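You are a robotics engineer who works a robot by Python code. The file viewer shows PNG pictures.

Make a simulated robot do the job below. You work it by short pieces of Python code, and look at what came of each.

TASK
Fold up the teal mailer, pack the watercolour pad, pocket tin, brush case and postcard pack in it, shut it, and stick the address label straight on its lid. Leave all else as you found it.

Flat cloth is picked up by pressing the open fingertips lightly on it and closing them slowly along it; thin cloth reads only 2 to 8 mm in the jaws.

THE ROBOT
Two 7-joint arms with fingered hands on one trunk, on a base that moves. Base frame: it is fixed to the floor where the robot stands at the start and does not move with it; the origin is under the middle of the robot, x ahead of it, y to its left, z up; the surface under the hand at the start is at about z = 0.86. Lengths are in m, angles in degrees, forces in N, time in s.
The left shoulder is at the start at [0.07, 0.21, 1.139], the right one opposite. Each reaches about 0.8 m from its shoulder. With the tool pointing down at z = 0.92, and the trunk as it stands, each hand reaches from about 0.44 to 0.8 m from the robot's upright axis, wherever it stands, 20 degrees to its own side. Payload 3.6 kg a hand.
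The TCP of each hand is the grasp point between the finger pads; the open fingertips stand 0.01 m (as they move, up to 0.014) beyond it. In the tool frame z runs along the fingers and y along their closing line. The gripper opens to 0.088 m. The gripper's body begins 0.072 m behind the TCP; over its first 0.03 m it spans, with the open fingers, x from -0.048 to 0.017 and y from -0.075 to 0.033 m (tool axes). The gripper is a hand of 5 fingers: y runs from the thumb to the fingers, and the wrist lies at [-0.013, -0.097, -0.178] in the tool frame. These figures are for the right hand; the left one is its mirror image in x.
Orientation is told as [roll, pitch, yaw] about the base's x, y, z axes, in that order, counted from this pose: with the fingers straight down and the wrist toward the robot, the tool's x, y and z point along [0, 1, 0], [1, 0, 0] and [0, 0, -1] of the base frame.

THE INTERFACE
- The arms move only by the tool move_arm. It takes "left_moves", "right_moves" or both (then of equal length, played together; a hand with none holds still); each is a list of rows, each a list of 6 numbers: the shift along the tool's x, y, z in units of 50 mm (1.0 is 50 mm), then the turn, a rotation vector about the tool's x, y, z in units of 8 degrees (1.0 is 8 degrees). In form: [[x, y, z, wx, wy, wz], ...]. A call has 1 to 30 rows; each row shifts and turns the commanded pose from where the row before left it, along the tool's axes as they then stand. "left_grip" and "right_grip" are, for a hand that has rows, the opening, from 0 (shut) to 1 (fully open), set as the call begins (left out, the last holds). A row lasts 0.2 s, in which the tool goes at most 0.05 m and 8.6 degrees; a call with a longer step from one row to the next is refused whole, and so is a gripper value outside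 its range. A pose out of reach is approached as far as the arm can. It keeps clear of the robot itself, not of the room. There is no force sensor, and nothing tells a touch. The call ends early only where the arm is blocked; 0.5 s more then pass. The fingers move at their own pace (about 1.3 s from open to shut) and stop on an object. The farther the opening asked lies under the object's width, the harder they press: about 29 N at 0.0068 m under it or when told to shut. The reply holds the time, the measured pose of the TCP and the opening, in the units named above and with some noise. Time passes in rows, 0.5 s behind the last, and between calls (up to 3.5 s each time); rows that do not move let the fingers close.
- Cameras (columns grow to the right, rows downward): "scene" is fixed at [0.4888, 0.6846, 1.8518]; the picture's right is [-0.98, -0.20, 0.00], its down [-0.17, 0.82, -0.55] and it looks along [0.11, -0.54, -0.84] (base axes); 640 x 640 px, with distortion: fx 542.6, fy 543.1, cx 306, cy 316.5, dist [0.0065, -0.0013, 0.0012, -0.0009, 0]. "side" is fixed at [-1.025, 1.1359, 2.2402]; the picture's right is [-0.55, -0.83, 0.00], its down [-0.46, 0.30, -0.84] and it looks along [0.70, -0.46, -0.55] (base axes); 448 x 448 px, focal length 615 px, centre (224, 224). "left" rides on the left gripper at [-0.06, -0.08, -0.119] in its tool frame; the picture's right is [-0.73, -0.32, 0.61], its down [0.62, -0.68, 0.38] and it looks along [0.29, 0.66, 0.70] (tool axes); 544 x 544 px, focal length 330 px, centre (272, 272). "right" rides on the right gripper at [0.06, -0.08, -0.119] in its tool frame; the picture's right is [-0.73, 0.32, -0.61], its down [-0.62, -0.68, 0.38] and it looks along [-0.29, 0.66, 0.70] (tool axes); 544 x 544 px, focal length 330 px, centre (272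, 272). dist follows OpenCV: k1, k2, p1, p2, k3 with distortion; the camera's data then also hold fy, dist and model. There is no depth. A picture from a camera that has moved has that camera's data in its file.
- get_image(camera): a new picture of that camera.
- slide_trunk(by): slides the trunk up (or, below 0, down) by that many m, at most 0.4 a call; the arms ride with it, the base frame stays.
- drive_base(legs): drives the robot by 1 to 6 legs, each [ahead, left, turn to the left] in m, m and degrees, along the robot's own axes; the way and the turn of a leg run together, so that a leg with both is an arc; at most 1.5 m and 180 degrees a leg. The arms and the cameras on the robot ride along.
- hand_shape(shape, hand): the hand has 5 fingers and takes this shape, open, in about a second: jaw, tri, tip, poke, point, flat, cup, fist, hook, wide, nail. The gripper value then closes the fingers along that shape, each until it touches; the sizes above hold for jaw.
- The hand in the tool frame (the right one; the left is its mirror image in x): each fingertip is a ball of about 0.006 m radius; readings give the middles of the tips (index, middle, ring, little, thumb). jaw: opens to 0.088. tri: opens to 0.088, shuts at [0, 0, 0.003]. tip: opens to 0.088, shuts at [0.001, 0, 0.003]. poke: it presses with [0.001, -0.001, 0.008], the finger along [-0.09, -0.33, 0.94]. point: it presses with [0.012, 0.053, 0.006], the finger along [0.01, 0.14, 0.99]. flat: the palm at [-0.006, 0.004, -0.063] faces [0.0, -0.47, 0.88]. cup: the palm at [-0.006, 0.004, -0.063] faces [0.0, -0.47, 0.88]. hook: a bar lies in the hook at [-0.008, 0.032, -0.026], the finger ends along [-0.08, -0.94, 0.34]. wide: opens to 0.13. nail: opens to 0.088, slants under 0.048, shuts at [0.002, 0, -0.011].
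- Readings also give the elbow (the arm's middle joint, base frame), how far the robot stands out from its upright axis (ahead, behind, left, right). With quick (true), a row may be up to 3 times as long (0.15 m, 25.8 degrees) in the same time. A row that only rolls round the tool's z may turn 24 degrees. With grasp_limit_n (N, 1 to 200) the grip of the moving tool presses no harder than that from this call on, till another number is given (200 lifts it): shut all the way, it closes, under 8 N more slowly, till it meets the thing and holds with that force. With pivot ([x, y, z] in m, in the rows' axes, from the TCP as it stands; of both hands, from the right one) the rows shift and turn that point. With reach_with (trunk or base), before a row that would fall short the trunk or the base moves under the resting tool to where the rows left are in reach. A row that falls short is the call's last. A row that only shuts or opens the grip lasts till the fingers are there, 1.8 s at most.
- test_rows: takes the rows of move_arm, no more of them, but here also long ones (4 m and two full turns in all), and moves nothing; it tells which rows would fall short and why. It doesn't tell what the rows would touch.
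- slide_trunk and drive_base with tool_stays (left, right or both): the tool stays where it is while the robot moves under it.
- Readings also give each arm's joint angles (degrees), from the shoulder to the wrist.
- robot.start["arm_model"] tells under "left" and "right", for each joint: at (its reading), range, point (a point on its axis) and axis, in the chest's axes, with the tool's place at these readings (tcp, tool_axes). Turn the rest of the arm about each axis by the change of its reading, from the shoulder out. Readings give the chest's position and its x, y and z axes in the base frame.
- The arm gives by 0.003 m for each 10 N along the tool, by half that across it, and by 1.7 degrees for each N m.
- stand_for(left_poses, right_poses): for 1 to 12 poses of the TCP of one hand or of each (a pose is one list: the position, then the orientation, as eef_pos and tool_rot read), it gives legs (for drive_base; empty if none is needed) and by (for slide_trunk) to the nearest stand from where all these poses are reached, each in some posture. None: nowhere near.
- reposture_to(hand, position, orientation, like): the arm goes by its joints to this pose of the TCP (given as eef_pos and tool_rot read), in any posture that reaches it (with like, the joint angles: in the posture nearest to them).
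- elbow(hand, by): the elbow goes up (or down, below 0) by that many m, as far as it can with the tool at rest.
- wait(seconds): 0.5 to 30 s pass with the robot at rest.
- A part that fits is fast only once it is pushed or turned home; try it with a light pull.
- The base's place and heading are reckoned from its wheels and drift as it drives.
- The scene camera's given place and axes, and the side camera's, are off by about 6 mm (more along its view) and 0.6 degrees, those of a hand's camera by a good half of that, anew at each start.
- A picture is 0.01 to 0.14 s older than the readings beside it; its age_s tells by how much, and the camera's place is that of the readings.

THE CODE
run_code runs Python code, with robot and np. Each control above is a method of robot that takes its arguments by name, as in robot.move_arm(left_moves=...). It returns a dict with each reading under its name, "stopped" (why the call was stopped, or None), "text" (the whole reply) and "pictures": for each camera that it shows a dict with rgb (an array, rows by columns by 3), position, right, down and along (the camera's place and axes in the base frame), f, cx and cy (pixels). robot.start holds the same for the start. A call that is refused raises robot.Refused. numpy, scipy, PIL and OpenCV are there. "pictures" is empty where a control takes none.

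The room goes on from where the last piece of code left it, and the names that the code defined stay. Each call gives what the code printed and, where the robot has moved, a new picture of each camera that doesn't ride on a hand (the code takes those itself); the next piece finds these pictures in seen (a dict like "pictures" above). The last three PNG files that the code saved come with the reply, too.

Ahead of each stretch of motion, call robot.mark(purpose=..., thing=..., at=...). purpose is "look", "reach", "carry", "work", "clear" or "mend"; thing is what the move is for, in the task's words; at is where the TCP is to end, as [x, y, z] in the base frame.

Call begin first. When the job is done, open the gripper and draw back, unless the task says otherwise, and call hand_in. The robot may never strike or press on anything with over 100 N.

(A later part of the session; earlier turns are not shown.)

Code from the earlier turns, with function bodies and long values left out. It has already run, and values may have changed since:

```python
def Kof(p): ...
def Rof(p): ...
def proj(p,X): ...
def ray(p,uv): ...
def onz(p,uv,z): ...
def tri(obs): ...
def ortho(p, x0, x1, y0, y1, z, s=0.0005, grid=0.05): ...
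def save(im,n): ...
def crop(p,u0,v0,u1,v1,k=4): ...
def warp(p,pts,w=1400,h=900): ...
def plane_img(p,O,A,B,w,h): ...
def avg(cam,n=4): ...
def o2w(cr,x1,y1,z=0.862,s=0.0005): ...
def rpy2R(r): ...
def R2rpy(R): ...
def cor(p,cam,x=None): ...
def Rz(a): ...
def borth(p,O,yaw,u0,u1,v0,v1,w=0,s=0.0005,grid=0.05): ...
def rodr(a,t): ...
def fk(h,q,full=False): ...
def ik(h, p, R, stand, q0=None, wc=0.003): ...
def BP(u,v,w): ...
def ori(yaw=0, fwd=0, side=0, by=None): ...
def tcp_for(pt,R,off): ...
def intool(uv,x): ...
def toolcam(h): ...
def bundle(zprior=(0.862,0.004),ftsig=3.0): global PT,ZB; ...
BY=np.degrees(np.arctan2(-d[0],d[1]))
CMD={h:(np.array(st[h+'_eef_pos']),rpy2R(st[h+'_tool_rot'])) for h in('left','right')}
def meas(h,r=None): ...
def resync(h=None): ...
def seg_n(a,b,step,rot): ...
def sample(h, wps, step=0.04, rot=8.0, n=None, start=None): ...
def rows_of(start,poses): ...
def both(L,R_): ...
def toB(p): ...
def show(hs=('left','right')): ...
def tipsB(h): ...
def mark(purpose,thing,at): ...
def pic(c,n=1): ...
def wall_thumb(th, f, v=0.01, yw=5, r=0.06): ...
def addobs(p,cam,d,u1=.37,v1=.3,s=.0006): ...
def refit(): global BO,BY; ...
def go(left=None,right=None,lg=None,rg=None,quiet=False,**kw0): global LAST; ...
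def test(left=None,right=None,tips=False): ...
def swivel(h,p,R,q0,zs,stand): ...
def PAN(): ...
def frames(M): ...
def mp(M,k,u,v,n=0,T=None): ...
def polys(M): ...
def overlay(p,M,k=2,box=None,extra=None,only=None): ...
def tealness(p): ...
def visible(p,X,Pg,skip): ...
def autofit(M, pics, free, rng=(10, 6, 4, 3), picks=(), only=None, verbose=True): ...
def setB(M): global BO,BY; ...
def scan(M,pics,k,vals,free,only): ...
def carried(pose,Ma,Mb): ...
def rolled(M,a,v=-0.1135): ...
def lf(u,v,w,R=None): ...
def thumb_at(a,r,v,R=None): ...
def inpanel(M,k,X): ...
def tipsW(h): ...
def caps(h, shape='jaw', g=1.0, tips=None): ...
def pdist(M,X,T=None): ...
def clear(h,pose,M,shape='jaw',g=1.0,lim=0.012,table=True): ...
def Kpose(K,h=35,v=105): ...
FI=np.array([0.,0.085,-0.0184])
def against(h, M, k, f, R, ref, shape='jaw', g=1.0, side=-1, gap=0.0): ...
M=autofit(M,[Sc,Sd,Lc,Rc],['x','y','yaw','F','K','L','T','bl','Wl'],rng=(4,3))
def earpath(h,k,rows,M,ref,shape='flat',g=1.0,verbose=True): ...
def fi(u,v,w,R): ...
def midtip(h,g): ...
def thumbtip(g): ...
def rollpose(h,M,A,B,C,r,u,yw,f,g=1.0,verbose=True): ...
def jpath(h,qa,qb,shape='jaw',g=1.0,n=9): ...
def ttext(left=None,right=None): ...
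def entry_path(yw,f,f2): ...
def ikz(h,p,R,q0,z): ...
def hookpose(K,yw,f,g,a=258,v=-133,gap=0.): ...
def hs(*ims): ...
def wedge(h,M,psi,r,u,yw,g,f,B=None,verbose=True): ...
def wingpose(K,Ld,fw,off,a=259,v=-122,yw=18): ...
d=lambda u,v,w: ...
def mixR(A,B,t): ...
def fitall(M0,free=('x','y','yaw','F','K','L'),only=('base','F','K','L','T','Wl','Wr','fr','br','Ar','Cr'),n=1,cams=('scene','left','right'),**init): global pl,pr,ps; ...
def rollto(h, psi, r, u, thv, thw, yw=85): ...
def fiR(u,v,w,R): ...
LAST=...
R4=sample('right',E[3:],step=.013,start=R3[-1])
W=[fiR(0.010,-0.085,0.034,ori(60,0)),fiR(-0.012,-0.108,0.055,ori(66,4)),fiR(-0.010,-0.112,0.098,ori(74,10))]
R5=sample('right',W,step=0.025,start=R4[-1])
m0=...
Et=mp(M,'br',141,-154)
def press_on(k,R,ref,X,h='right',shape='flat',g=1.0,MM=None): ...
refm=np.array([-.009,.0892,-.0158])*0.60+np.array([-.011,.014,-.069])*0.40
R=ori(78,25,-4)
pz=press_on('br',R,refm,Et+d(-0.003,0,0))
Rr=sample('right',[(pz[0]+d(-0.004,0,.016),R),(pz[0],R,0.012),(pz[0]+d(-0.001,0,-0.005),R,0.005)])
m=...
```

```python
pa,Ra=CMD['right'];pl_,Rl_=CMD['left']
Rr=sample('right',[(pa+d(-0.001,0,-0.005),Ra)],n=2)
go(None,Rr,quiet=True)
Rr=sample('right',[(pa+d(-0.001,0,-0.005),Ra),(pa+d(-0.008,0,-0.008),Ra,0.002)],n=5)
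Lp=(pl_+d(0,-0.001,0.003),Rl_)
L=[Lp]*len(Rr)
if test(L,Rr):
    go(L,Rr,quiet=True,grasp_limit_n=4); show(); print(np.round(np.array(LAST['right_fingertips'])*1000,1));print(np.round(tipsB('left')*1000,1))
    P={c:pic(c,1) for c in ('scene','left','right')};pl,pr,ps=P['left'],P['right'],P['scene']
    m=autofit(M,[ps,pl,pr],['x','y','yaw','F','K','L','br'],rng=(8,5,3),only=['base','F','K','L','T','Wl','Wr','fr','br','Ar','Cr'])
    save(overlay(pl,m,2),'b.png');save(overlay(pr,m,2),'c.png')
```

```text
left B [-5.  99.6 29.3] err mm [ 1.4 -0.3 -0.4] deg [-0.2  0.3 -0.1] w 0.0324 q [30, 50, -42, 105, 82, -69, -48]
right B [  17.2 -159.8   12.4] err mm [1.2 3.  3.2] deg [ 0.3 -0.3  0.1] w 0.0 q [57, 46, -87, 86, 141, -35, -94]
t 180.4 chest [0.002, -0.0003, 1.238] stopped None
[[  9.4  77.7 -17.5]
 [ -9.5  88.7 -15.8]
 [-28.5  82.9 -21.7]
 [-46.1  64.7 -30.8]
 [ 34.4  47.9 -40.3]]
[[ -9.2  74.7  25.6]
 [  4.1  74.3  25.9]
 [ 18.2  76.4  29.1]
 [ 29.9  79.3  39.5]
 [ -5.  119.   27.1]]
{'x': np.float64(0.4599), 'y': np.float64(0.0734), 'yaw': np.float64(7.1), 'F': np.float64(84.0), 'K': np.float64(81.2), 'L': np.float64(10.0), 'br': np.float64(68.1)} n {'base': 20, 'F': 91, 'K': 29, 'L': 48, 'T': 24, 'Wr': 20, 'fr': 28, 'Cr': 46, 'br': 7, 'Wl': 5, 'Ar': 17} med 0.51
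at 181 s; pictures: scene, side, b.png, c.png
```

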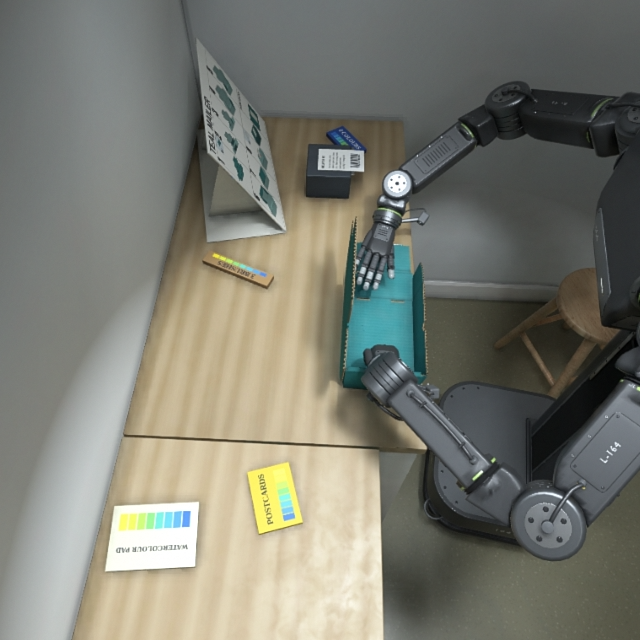

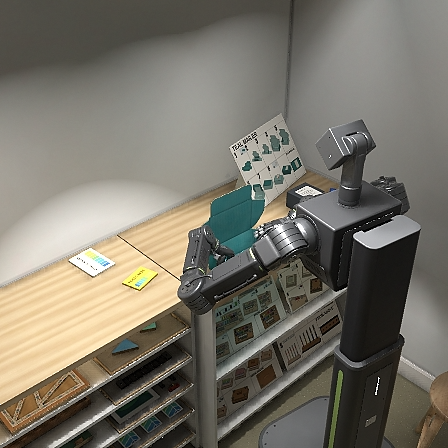

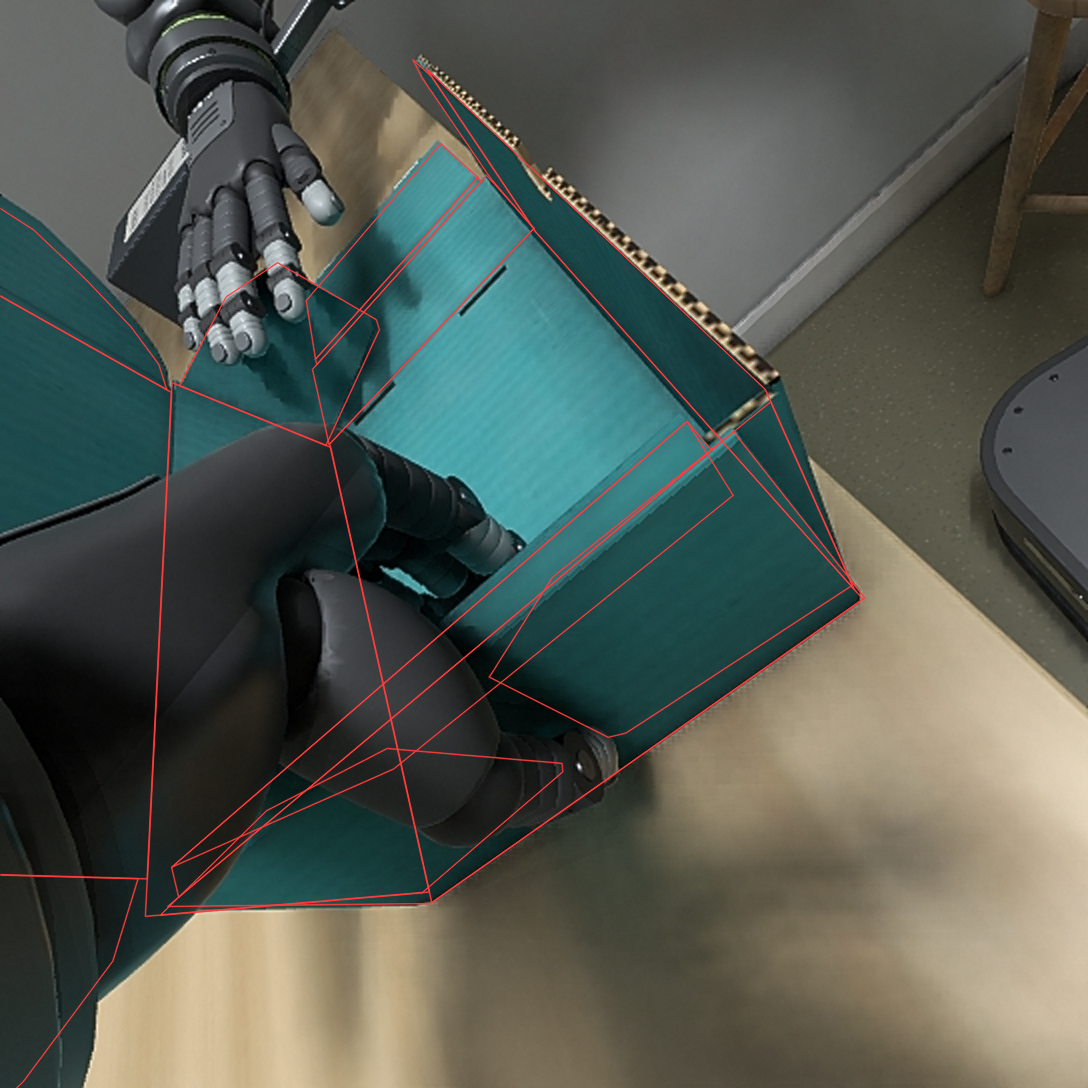

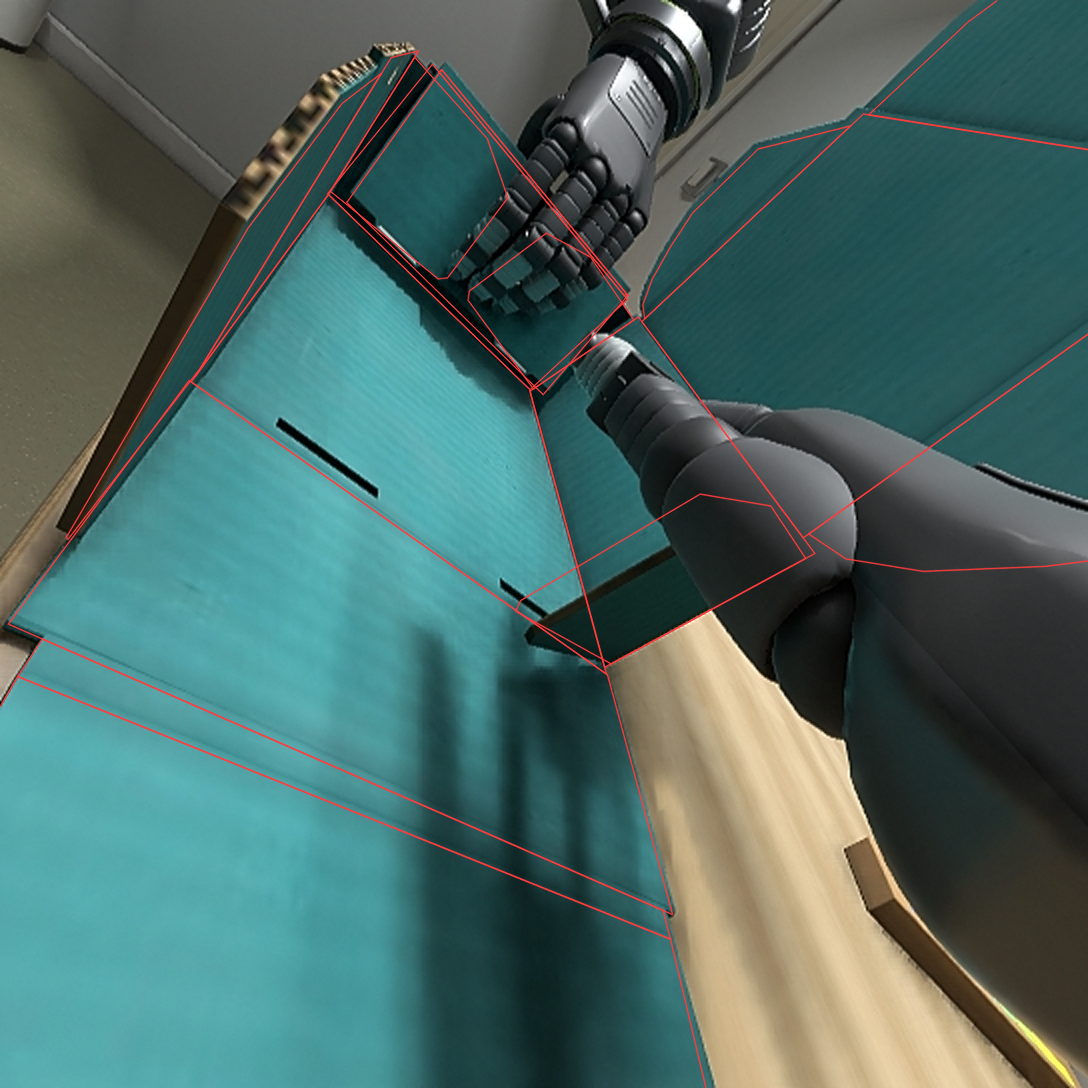

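```python
pl_,Rl_=CMD['left']
go(sample('left',[(pl_+d(0,-0.005,0),Rl_)],n=1),None,quiet=True); print(np.round(np.array(LAST['left_fingertips'])*1000,1)[[1,4]])
gl=0.40
go(sample('left',[(pl_+d(0,-0.0075,0.001),Rl_)],n=2),None,lg=gl,quiet=True)
show(); print(np.round(np.array(LAST['right_fingertips'])*1000,1));print(np.round(tipsB('left')*1000,1))
P={c:pic(c,1) for c in ('scene','left','right')};pl,pr,ps=P['left'],P['right'],P['scene']
m0=dict(m);m0['br']=56;m0['K']=84
m=autofit(m0,[ps,pl,pr],['x','y','yaw','F','K','L','br'],rng=(8,5,3),only=['base','F','K','L','T','Wl','Wr','fr','br','Ar','Cr'])
save(overlay(pl,m,2),'b.png');save(overlay(pr,m,2),'c.png')
```

```text
[[  9.4  23.1   2.9]
 [  0.3 -23.    1.2]]
left B [-5.4 93.1 28.8] err mm [ 1.   0.7 -1.9] deg [ 0.2  0.1 -0.1] w 0.0367 q [31, 49, -43, 105, 82, -69, -47]
right B [  16.1 -159.8   10.7] err mm [0.  2.9 1.5] deg [ 0.3 -0.5 -0.1] w 0.0 q [57, 46, -87, 86, 140, -35, -94]
t 182.8 chest [0.0018, 0.0004, 1.2392] stopped None
[[  8.6  77.3 -15.3]
 [ -9.5  88.7 -15.8]
 [-27.2  82.6 -20.4]
 [-43.8  64.2 -29.8]
 [ 34.4  47.9 -40.3]]
[[ -9.8  68.9  26. ]
 [  3.3  68.9  25.3]
 [ 18.   69.3  27.8]
 [ 29.6  72.1  38.7]
 [ -6.  119.   25.8]]
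{'x': np.float64(0.4605), 'y': np.float64(0.0735), 'yaw': np.float64(7.3), 'F': np.float64(83.3), 'K': np.float64(82.7), 'L': np.float64(9.9), 'br': np.float64(60.9)} n {'base': 20, 'F': 89, 'K': 39, 'L': 48, 'T': 18, 'Wl': 13, 'Wr': 17, 'fr': 25, 'Cr': 45, 'br': 9, 'Ar': 17} med 0.59
at 183 s; pictures: scene, side, b.png, c.png
```

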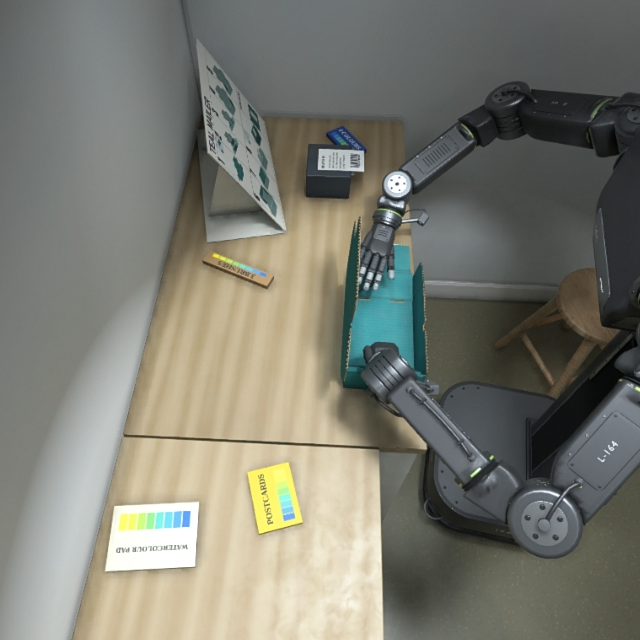

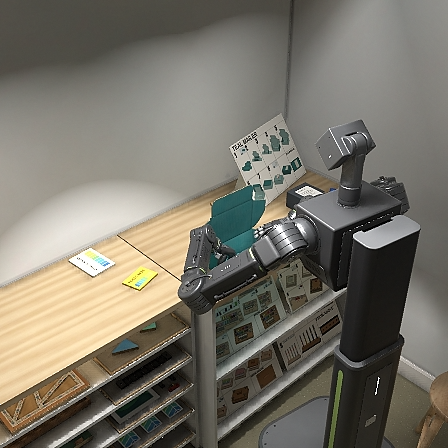

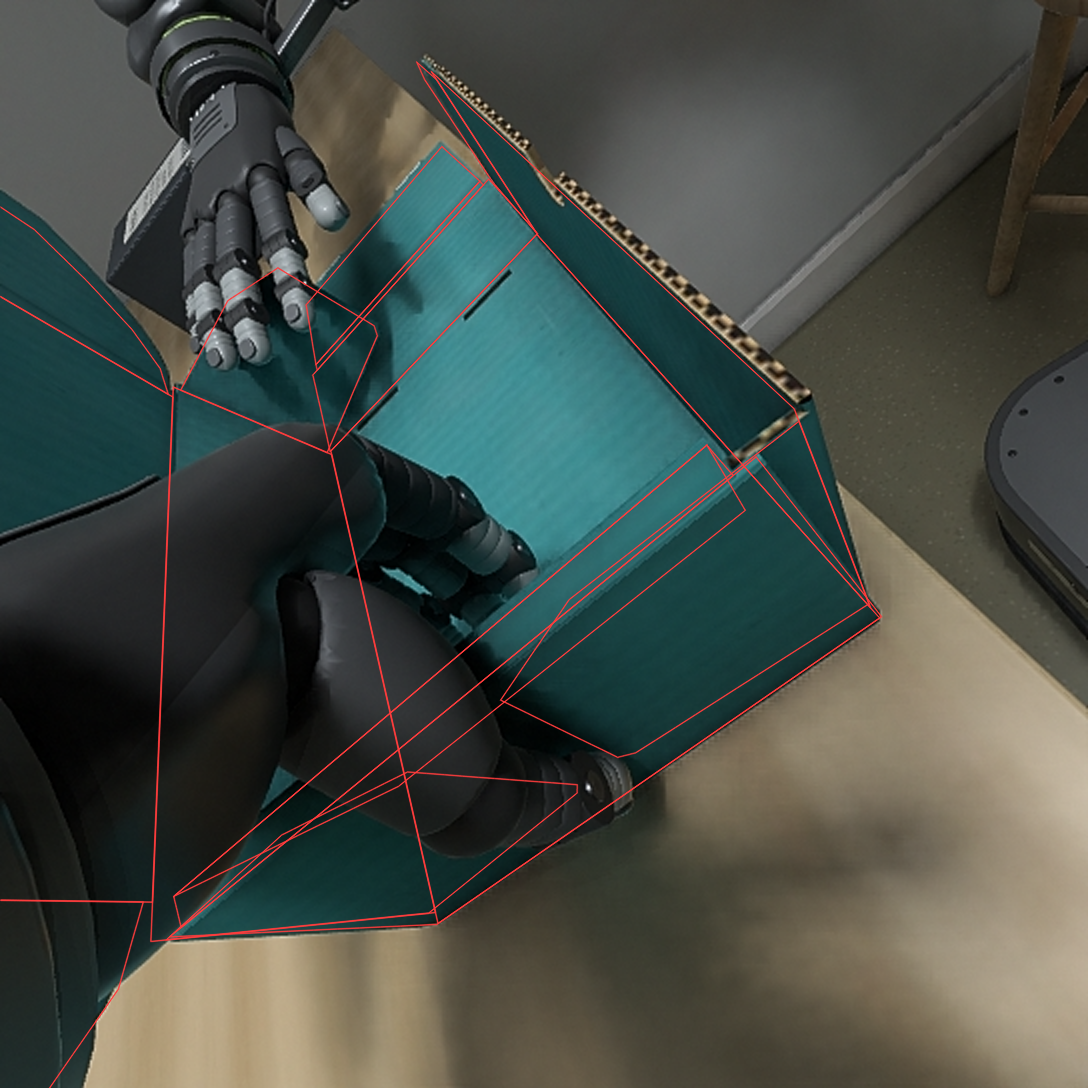

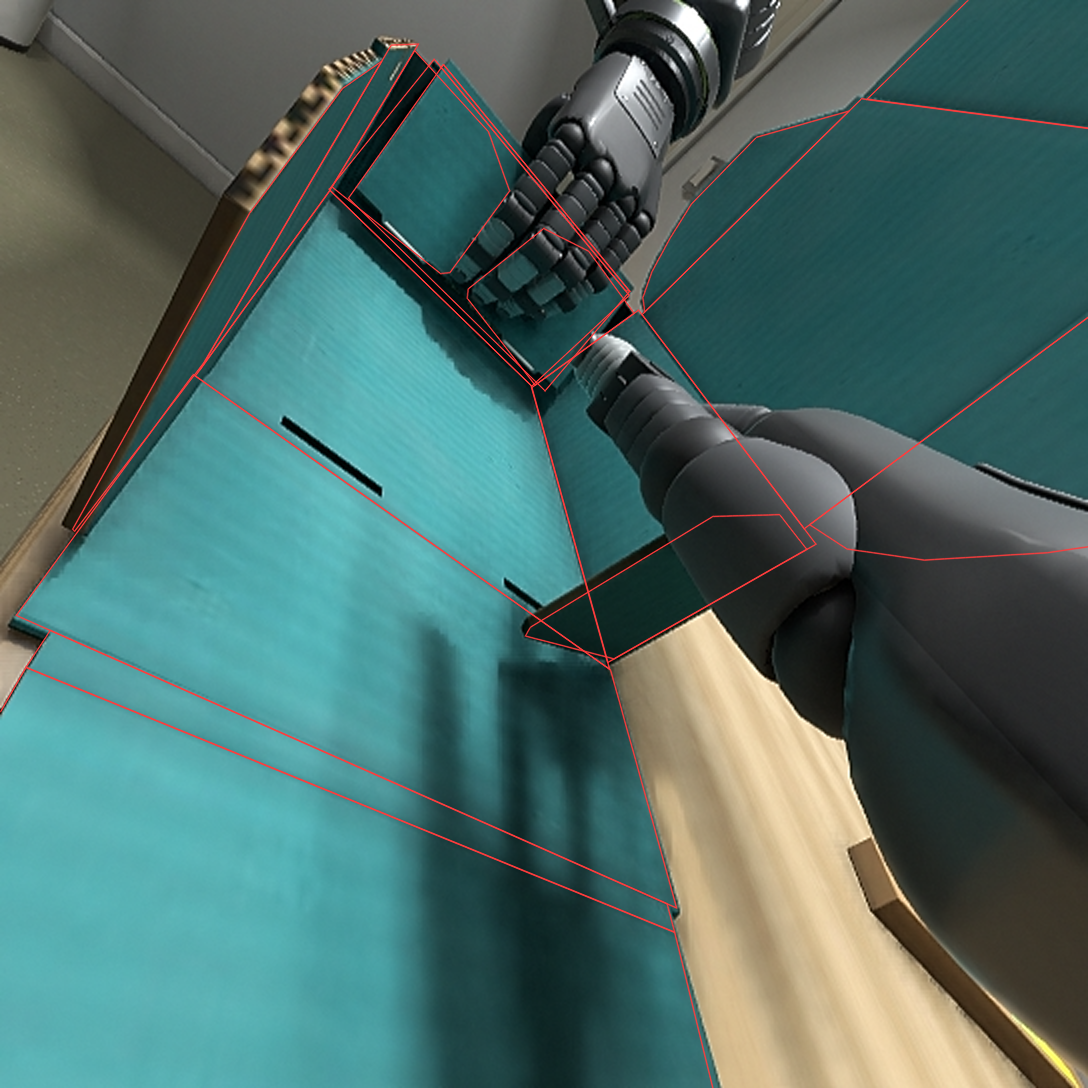

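```python
pa,Ra=CMD['right']
Rr=sample('right',[(pa+d(-0.007,0.003,-0.0055),Ra)],n=3)
if test(None,Rr):
    go(None,Rr,quiet=True); show(); print(np.round(np.array(LAST['right_fingertips'])*1000,1));print(np.round(tipsB('left')*1000,1))
    P={c:pic(c,1) for c in ('scene','left','right')};pl,pr,ps=P['left'],P['right'],P['scene']
    m0=dict(m);m0['K']=86
    m=autofit(m0,[ps,pl,pr],['x','y','yaw','F','K','L','br'],rng=(8,5,3),only=['base','F','K','L','T','Wl','Wr','fr','br','Ar','Cr'])
    save(overlay(pl,m,2),'b.png');save(overlay(pr,m,2),'c.png')
```

```text
left B [-6.  93.5 29.9] err mm [ 0.4  1.1 -0.8] deg [ 0.2  0.1 -0.1] w 0.0358 q [31, 49, -43, 105, 82, -69, -47]
right B [   9.5 -157.6    9.3] err mm [0.5 2.1 5.6] deg [ 0.8 -1.   0.2] w 0.0 q [56, 46, -86, 87, 140, -34, -95]
t 184.0 chest [0.0007, 0.001, 1.2403] stopped None
[[  9.9  77.3 -16.4]
 [ -9.5  88.7 -15.8]
 [-26.7  84.6 -23.3]
 [-47.2  63.4 -30.5]
 [ 34.4  47.9 -40.3]]
[[-10.6  69.1  26.8]
 [  2.7  69.3  26.4]
 [ 17.4  69.7  28.9]
 [ 29.1  72.4  39.8]
 [ -5.2 117.2  28.7]]
{'x': np.float64(0.4601), 'y': np.float64(0.0728), 'yaw': np.float64(7.6), 'F': np.float64(83.9), 'K': np.float64(87.9), 'L': np.float64(-0.3), 'br': np.float64(59.5)} n {'base': 53, 'F': 73, 'K': 46, 'L': 46, 'T': 25, 'Wl': 31, 'Wr': 11, 'br': 20, 'fr': 30, 'Ar': 29, 'Cr': 56} med 0.36
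at 185 s; pictures: scene, side, b.png, c.png
```

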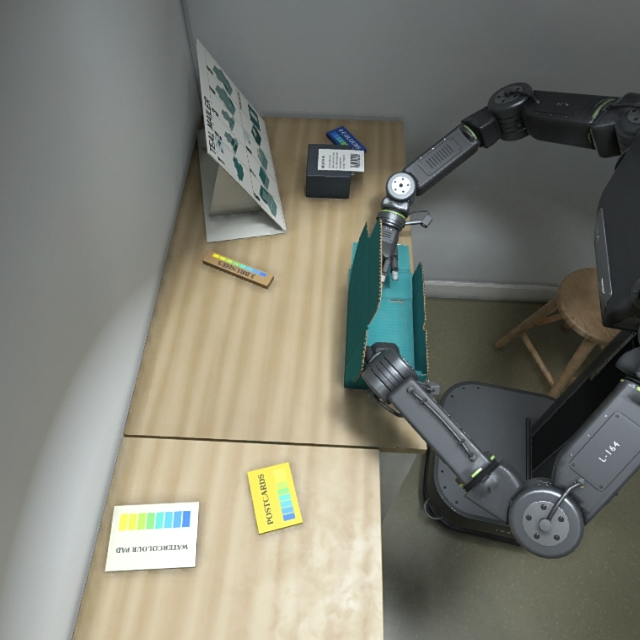

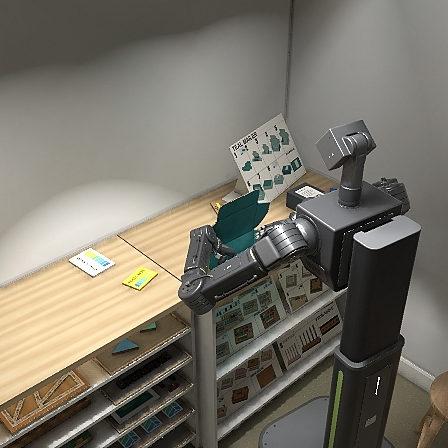

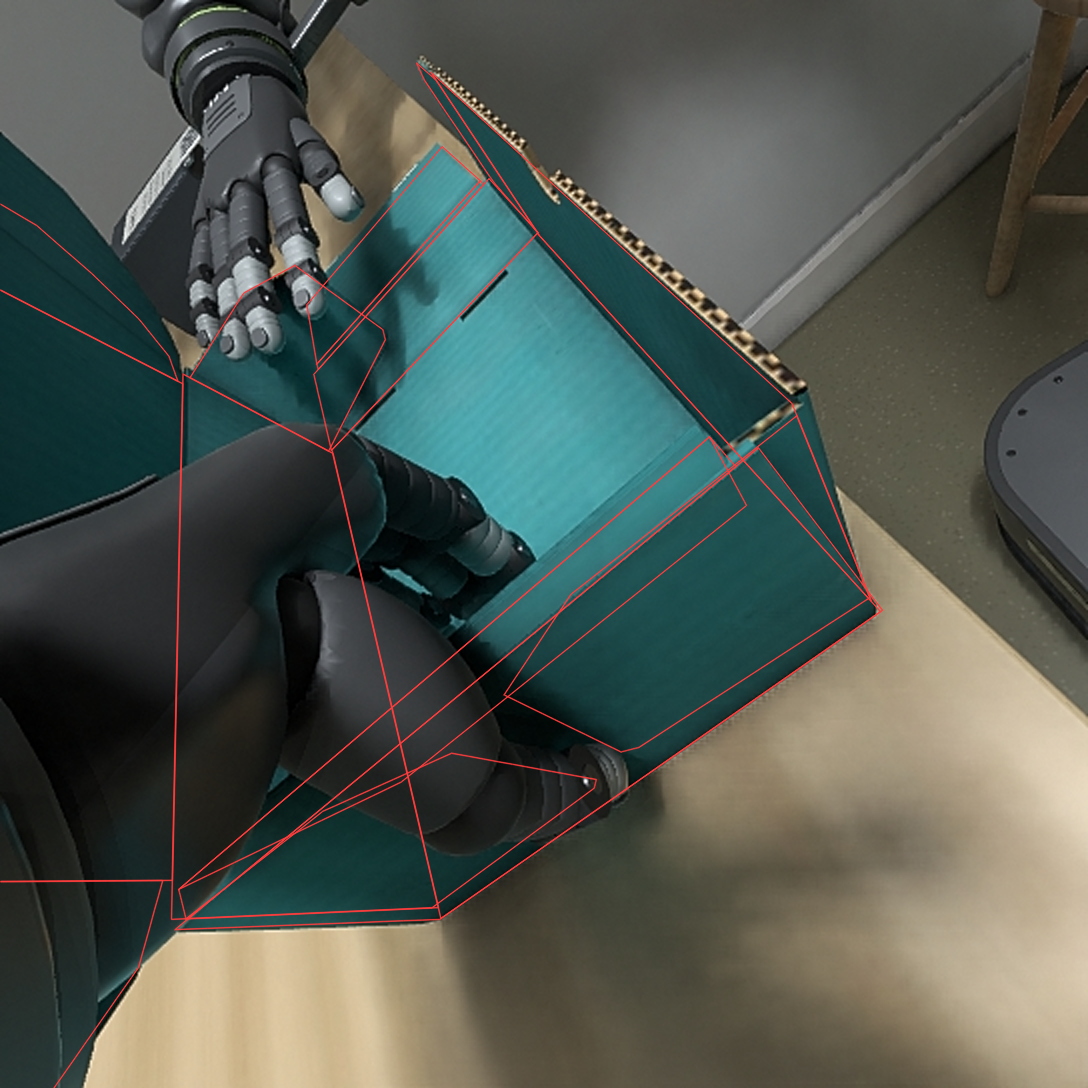

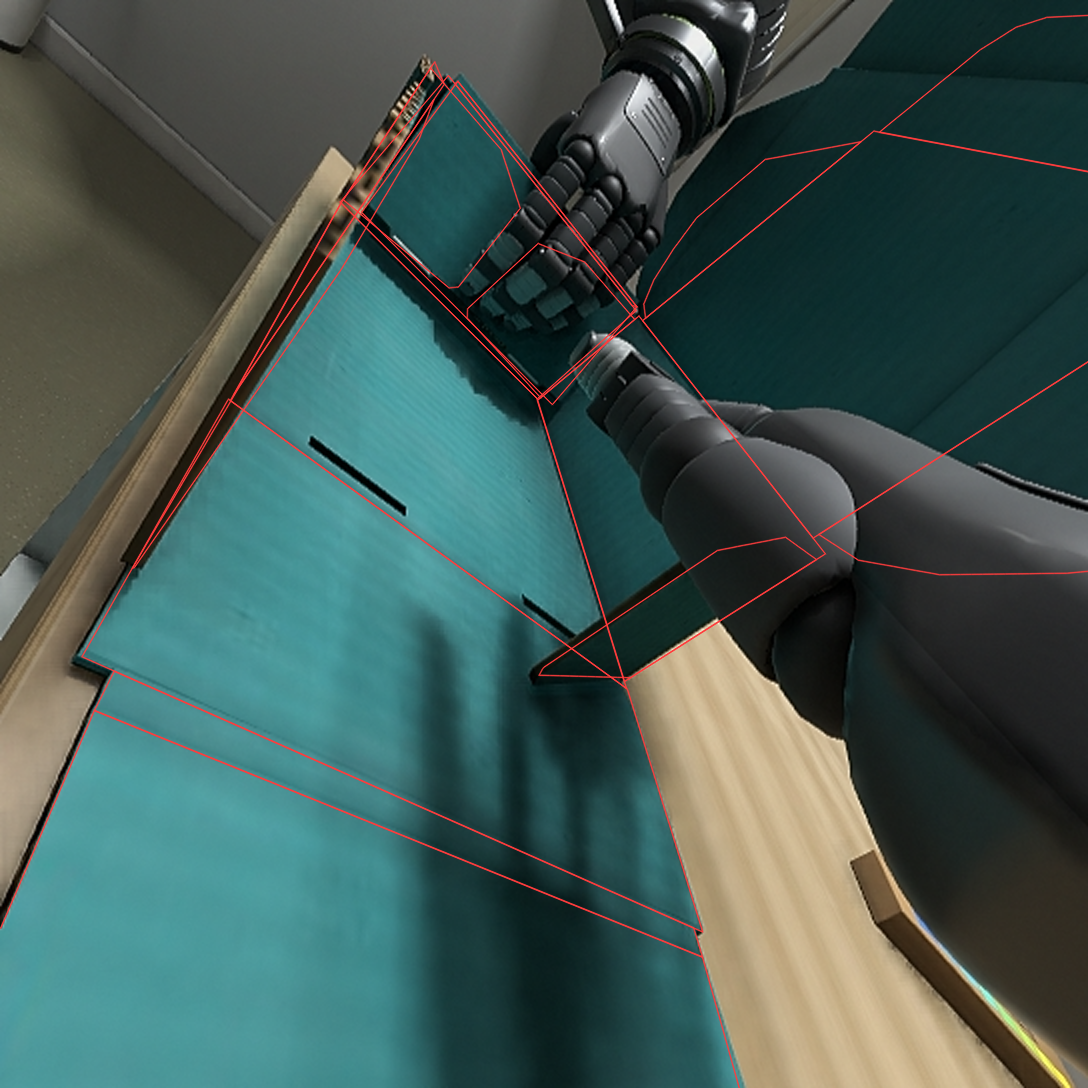

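```python
m['L']=10;M.update(m); setB(M)
Rl=ori(-90,0)
pT=BP(-0.006,0.1095,0.030)
L=sample('left',[(pT,Rl)],n=5)
if test(L,None):
    mark('work','teal mailer side wall',pT)
    gl=0.0
    go(L,None,lg=gl,quiet=True,grasp_limit_n=16); show(); print(np.round(np.array(LAST['left_fingertips'])*1000,1));print(np.round(tipsB('left')*1000,1))
    P={c:pic(c,1) for c in ('scene','left','right')};pl,pr,ps=P['left'],P['right'],P['scene']
    m=autofit(M,[ps,pl,pr],['x','y','yaw','F','K','L','br'],rng=(8,5,3),only=['base','F','K','L','T','Wl','Wr','fr','br','Ar','Cr'])
    save(crop(pl,0,0,544,544,2),'b.png');save(crop(pr,140,0,400,260,4),'c.png')
```

```text
left B [ -5.7 107.   28.3] err mm [ 0.3 -2.5 -1.7] deg [ 0.1  0.3 -0.3] w 0.0267 q [30, 50, -42, 105, 84, -69, -50]
right B [   9.5 -155.3    7.2] err mm [2.  2.5 3.5] deg [ 0.5 -0.9  0.1] w 0.0 q [56, 46, -87, 87, 140, -34, -94]
t 186.5 chest [0.002, 0.0002, 1.2401] stopped None
[[ -5.3  21.4   2.6]
 [ 10.3  22.4   3.4]
 [ 22.9  20.9  -0.1]
 [ 35.7  19.1 -11. ]
 [  0.1 -16.2   1.7]]
[[-11.1  85.6  25.7]
 [  4.4  84.5  24.8]
 [ 17.1  85.9  28.3]
 [ 29.9  87.7  39.1]
 [ -5.6 123.2  26.6]]
{'x': np.float64(0.4615), 'y': np.float64(0.079), 'yaw': np.float64(6.8), 'F': np.float64(83.2), 'K': np.float64(88.7), 'L': np.float64(12.0), 'br': np.float64(51.2)} n {'base': 82, 'F': 128, 'K': 45, 'L': 37, 'T': 13, 'Wl': 12, 'Wr': 20, 'br': 18, 'fr': 30, 'Ar': 29, 'Cr': 58} med 0.49
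at 186 s; pictures: scene, side, b.png, c.png
```

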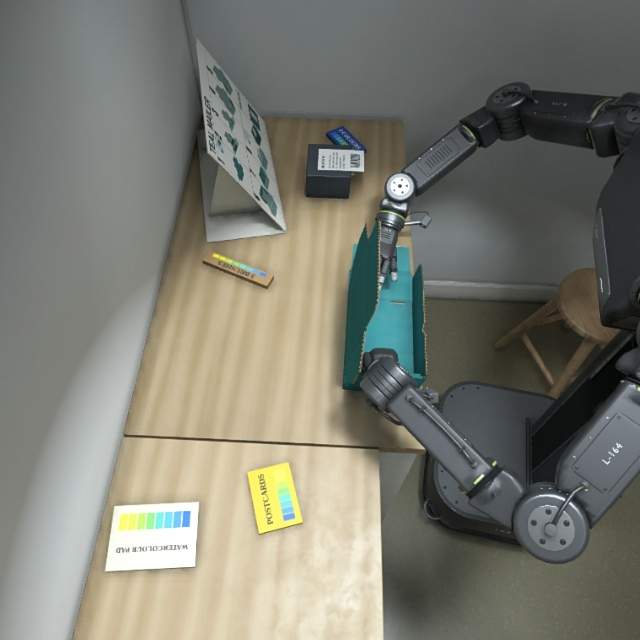

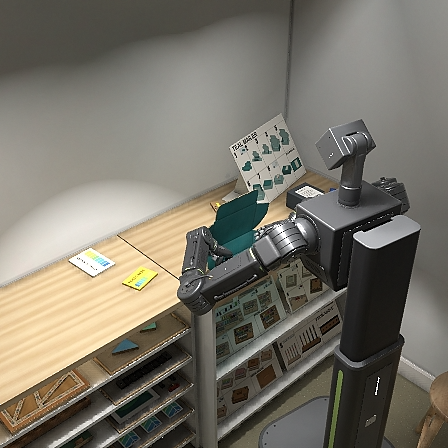

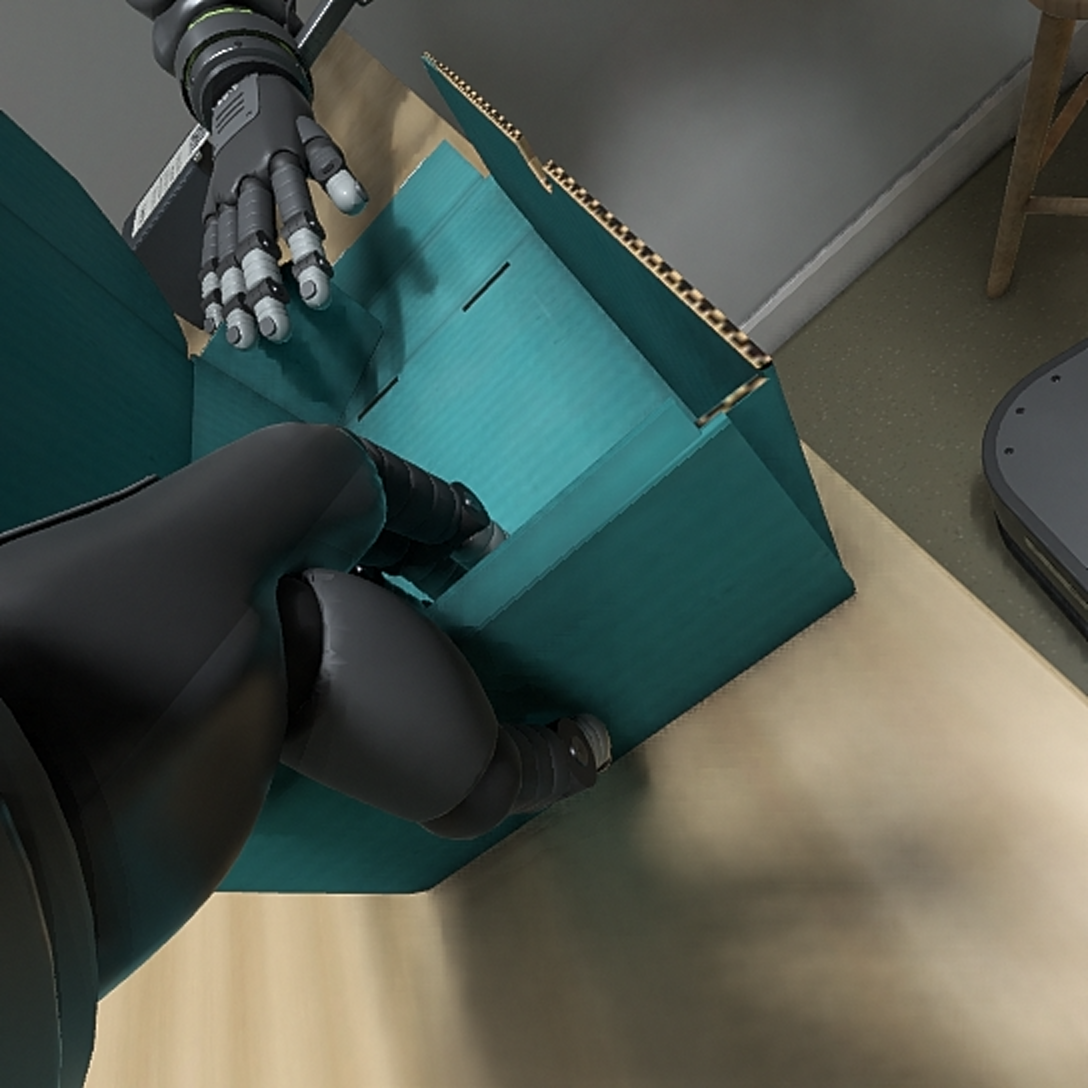

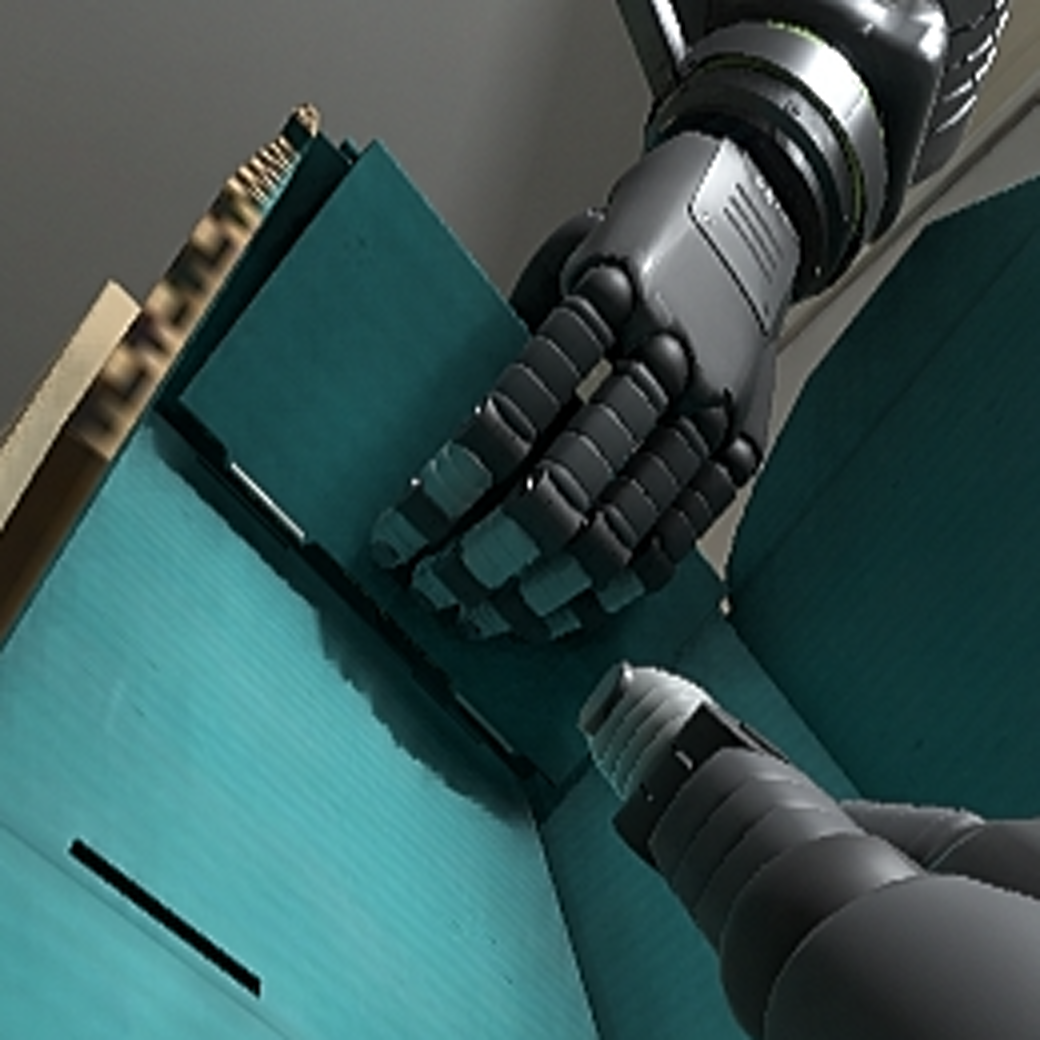

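```python
M.update(m); setB(M)
pr=pic('right',6)
def gam(im,g=0.55): return (255*(im/255.)**g).astype(np.uint8)
save(gam(crop(pr,170,85,290,205,9),0.5),'b.png')
m1=dict(M);m1.update(Bl=80,Cl=80)
save(gam(overlay(pr,m1,6,(160,15,330,215),only=['Cl','Bl','base','fl','Al']),0.6),'c.png')
for uv in [(140+232/4,464/4),(140+305/4,540/4),(140+457/4,697/4),(140+515/4,757/4)]:
    r_=ray(pr,np.array(uv))[0]
    for uu in (-49,-26.5,26.5,49):
        o=toB(pr['position']);dv=Rz(BY).T@r_;t=(uu/1e3-o[0])/dv[0];q=(o+t*dv)*1000
        if 60<q[1]<120: print(uv,np.round(q,1))
    print('floor',np.round(toB(onz(pr,np.array(uv),ZB))*1000,1))
```

```text
(198.0, 116.0) [-49.   95.5   8.5]
floor [-44.7 140.1   0. ]
(216.25, 135.0) [-26.5  85.5  10.1]
floor [-17.9 138.3   0. ]
(254.25, 174.25) [26.5 79.5 10.7]
floor [ 44.5 135.5   0. ]
(268.75, 189.25) [49.  77.7 10.9]
floor [ 71.  134.2   0. ]
at 186 s; pictures: b.png, c.png
```

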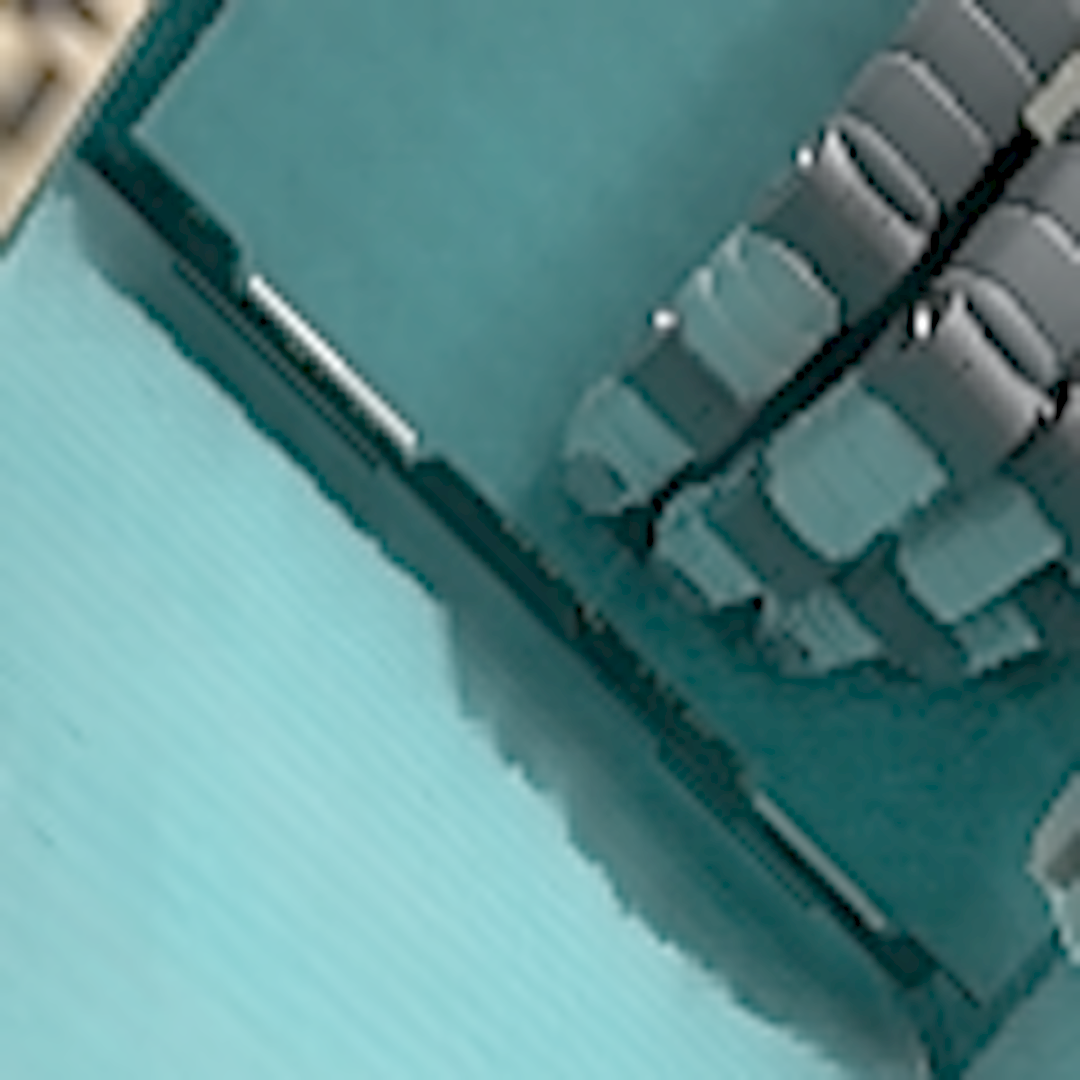

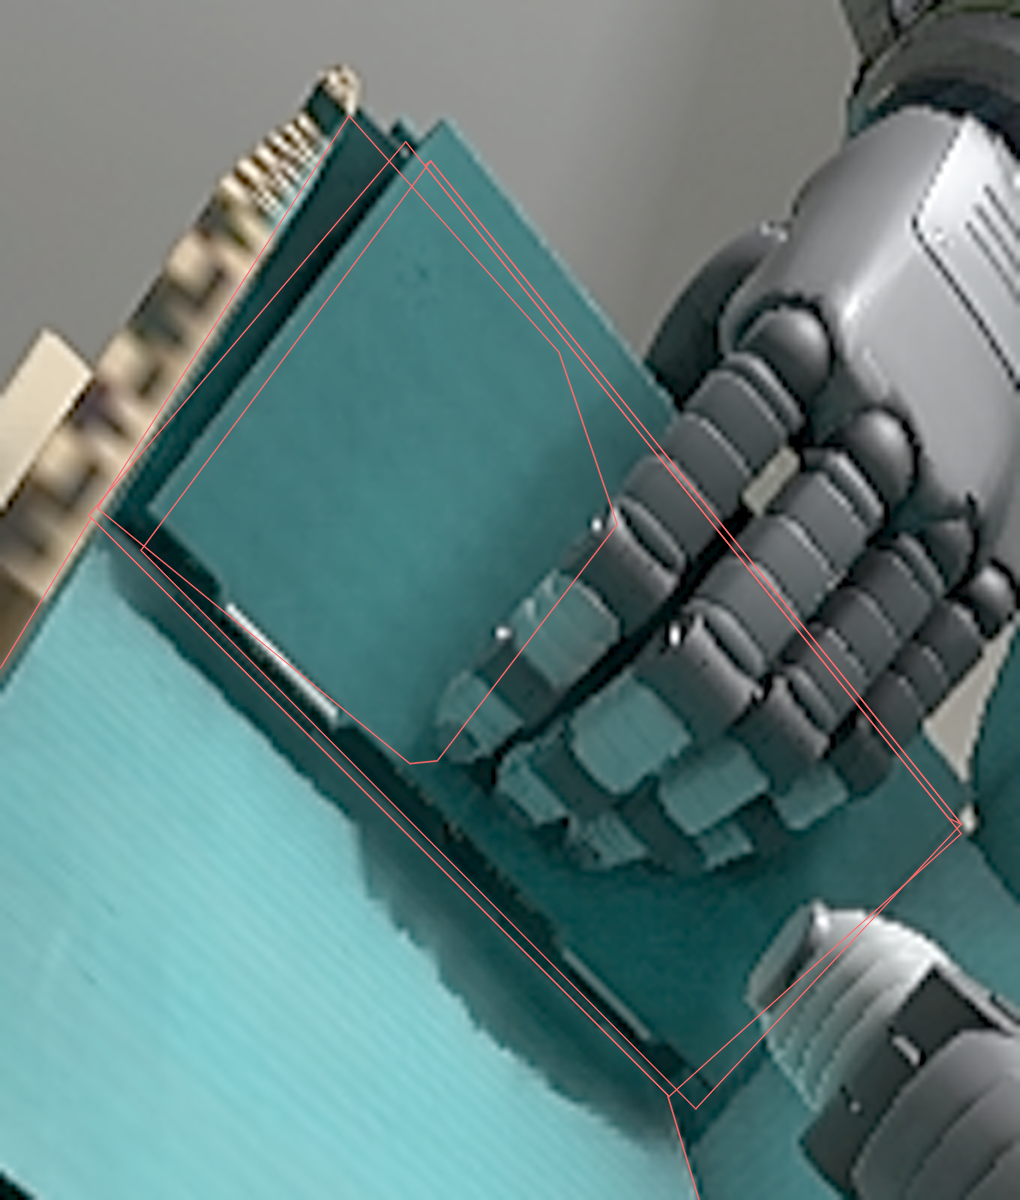

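```python
pl=pic('left',6)
save(gam(crop(pl,325,165,445,305,8),0.7),'b.png')
print(toB(pl['position'])*1000)
```

```text
[-70.10456219 181.03284191 152.44612188]
at 186 s; pictures: b.png
```

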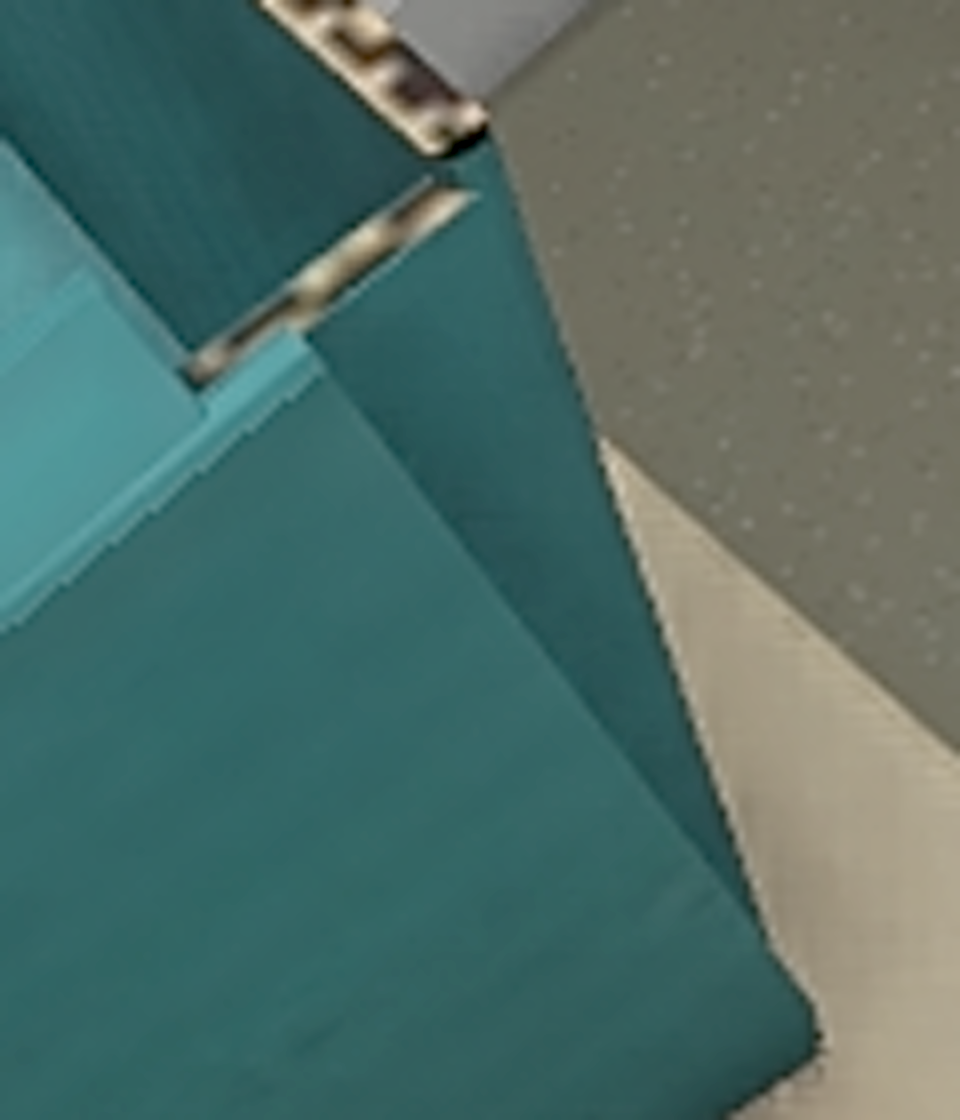

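```python
pa,Ra=CMD['right'];pl_,Rl_=CMD['left']
Rm=ori(55,14)
pm=tcp_for(BP(0.012,-0.135,0.108),Rm,FI)
Rr=sample('right',[(pa+d(0,0,0.018),Ra,0.02),(pm,Rm)])
print([clear('right',q,M,'flat',lim=0.006) for q in Rr], np.round(toB(pm)*1000))
Lp=(pl_+d(0,-0.0025,-0.002),Rl_)
L=[Lp]*len(Rr)
if test(L,Rr):
    mark('mend','teal mailer',pm)
    if go(L,Rr,quiet=True):
        LAST=robot.hand_shape(shape='wide',hand='right'); show(); print(np.round(np.array(LAST['right_fingertips'])*1000,1))
        P={c:pic(c,2) for c in ('scene','left','right')};pl,pr,ps=P['left'],P['right'],P['scene']
        m0=dict(M);m0.update(K=85,br=64,F=82,L=10)
        m=autofit(m0,[ps,pl,pr],['x','y','yaw','F','K','L','br'],rng=(8,5,3),only=['base','F','K','L','T','Wl','Wr','fr','br','Ar','Cr'])
        save(overlay(pl,m,2),'b.png');save(overlay(pr,m,2),'c.png')
```

```text
['br:little 2', '', '', '', ''] [ -33. -199.   70.]
left B [-8.8 99.6 28.4] err mm [ 0.9 -1.3  0.4] deg [ 0.2  0.2 -0.2] w 0.0261 q [30, 50, -42, 105, 83, -69, -49]
right B [ -32.8 -196.5   69.6] err mm [-0.   2.4  0. ] deg [ 0.1 -0.3 -0.1] w 0.1068 q [108, 48, -146, 117, 120, 5, -36]
t 189.0 chest [0.0027, 0.0001, 1.2385] stopped None
[[  5.5  71.5 -11.9]
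 [ -8.9  71.1 -10.6]
 [-22.8  73.9 -15.1]
 [-39.   65.3 -30.3]
 [  7.4 -64.1  -7.1]]
{'x': np.float64(0.4595), 'y': np.float64(0.0778), 'yaw': np.float64(7.1), 'F': np.float64(84.4), 'K': np.float64(82.1), 'L': np.float64(8.2), 'br': np.float64(72.7)} n {'base': 51, 'F': 128, 'K': 27, 'L': 42, 'T': 26, 'Wl': 13, 'Wr': 17, 'fr': 31, 'Cr': 64, 'br': 8, 'Ar': 19} med 0.49
at 189 s; pictures: scene, side, b.png, c.png
```

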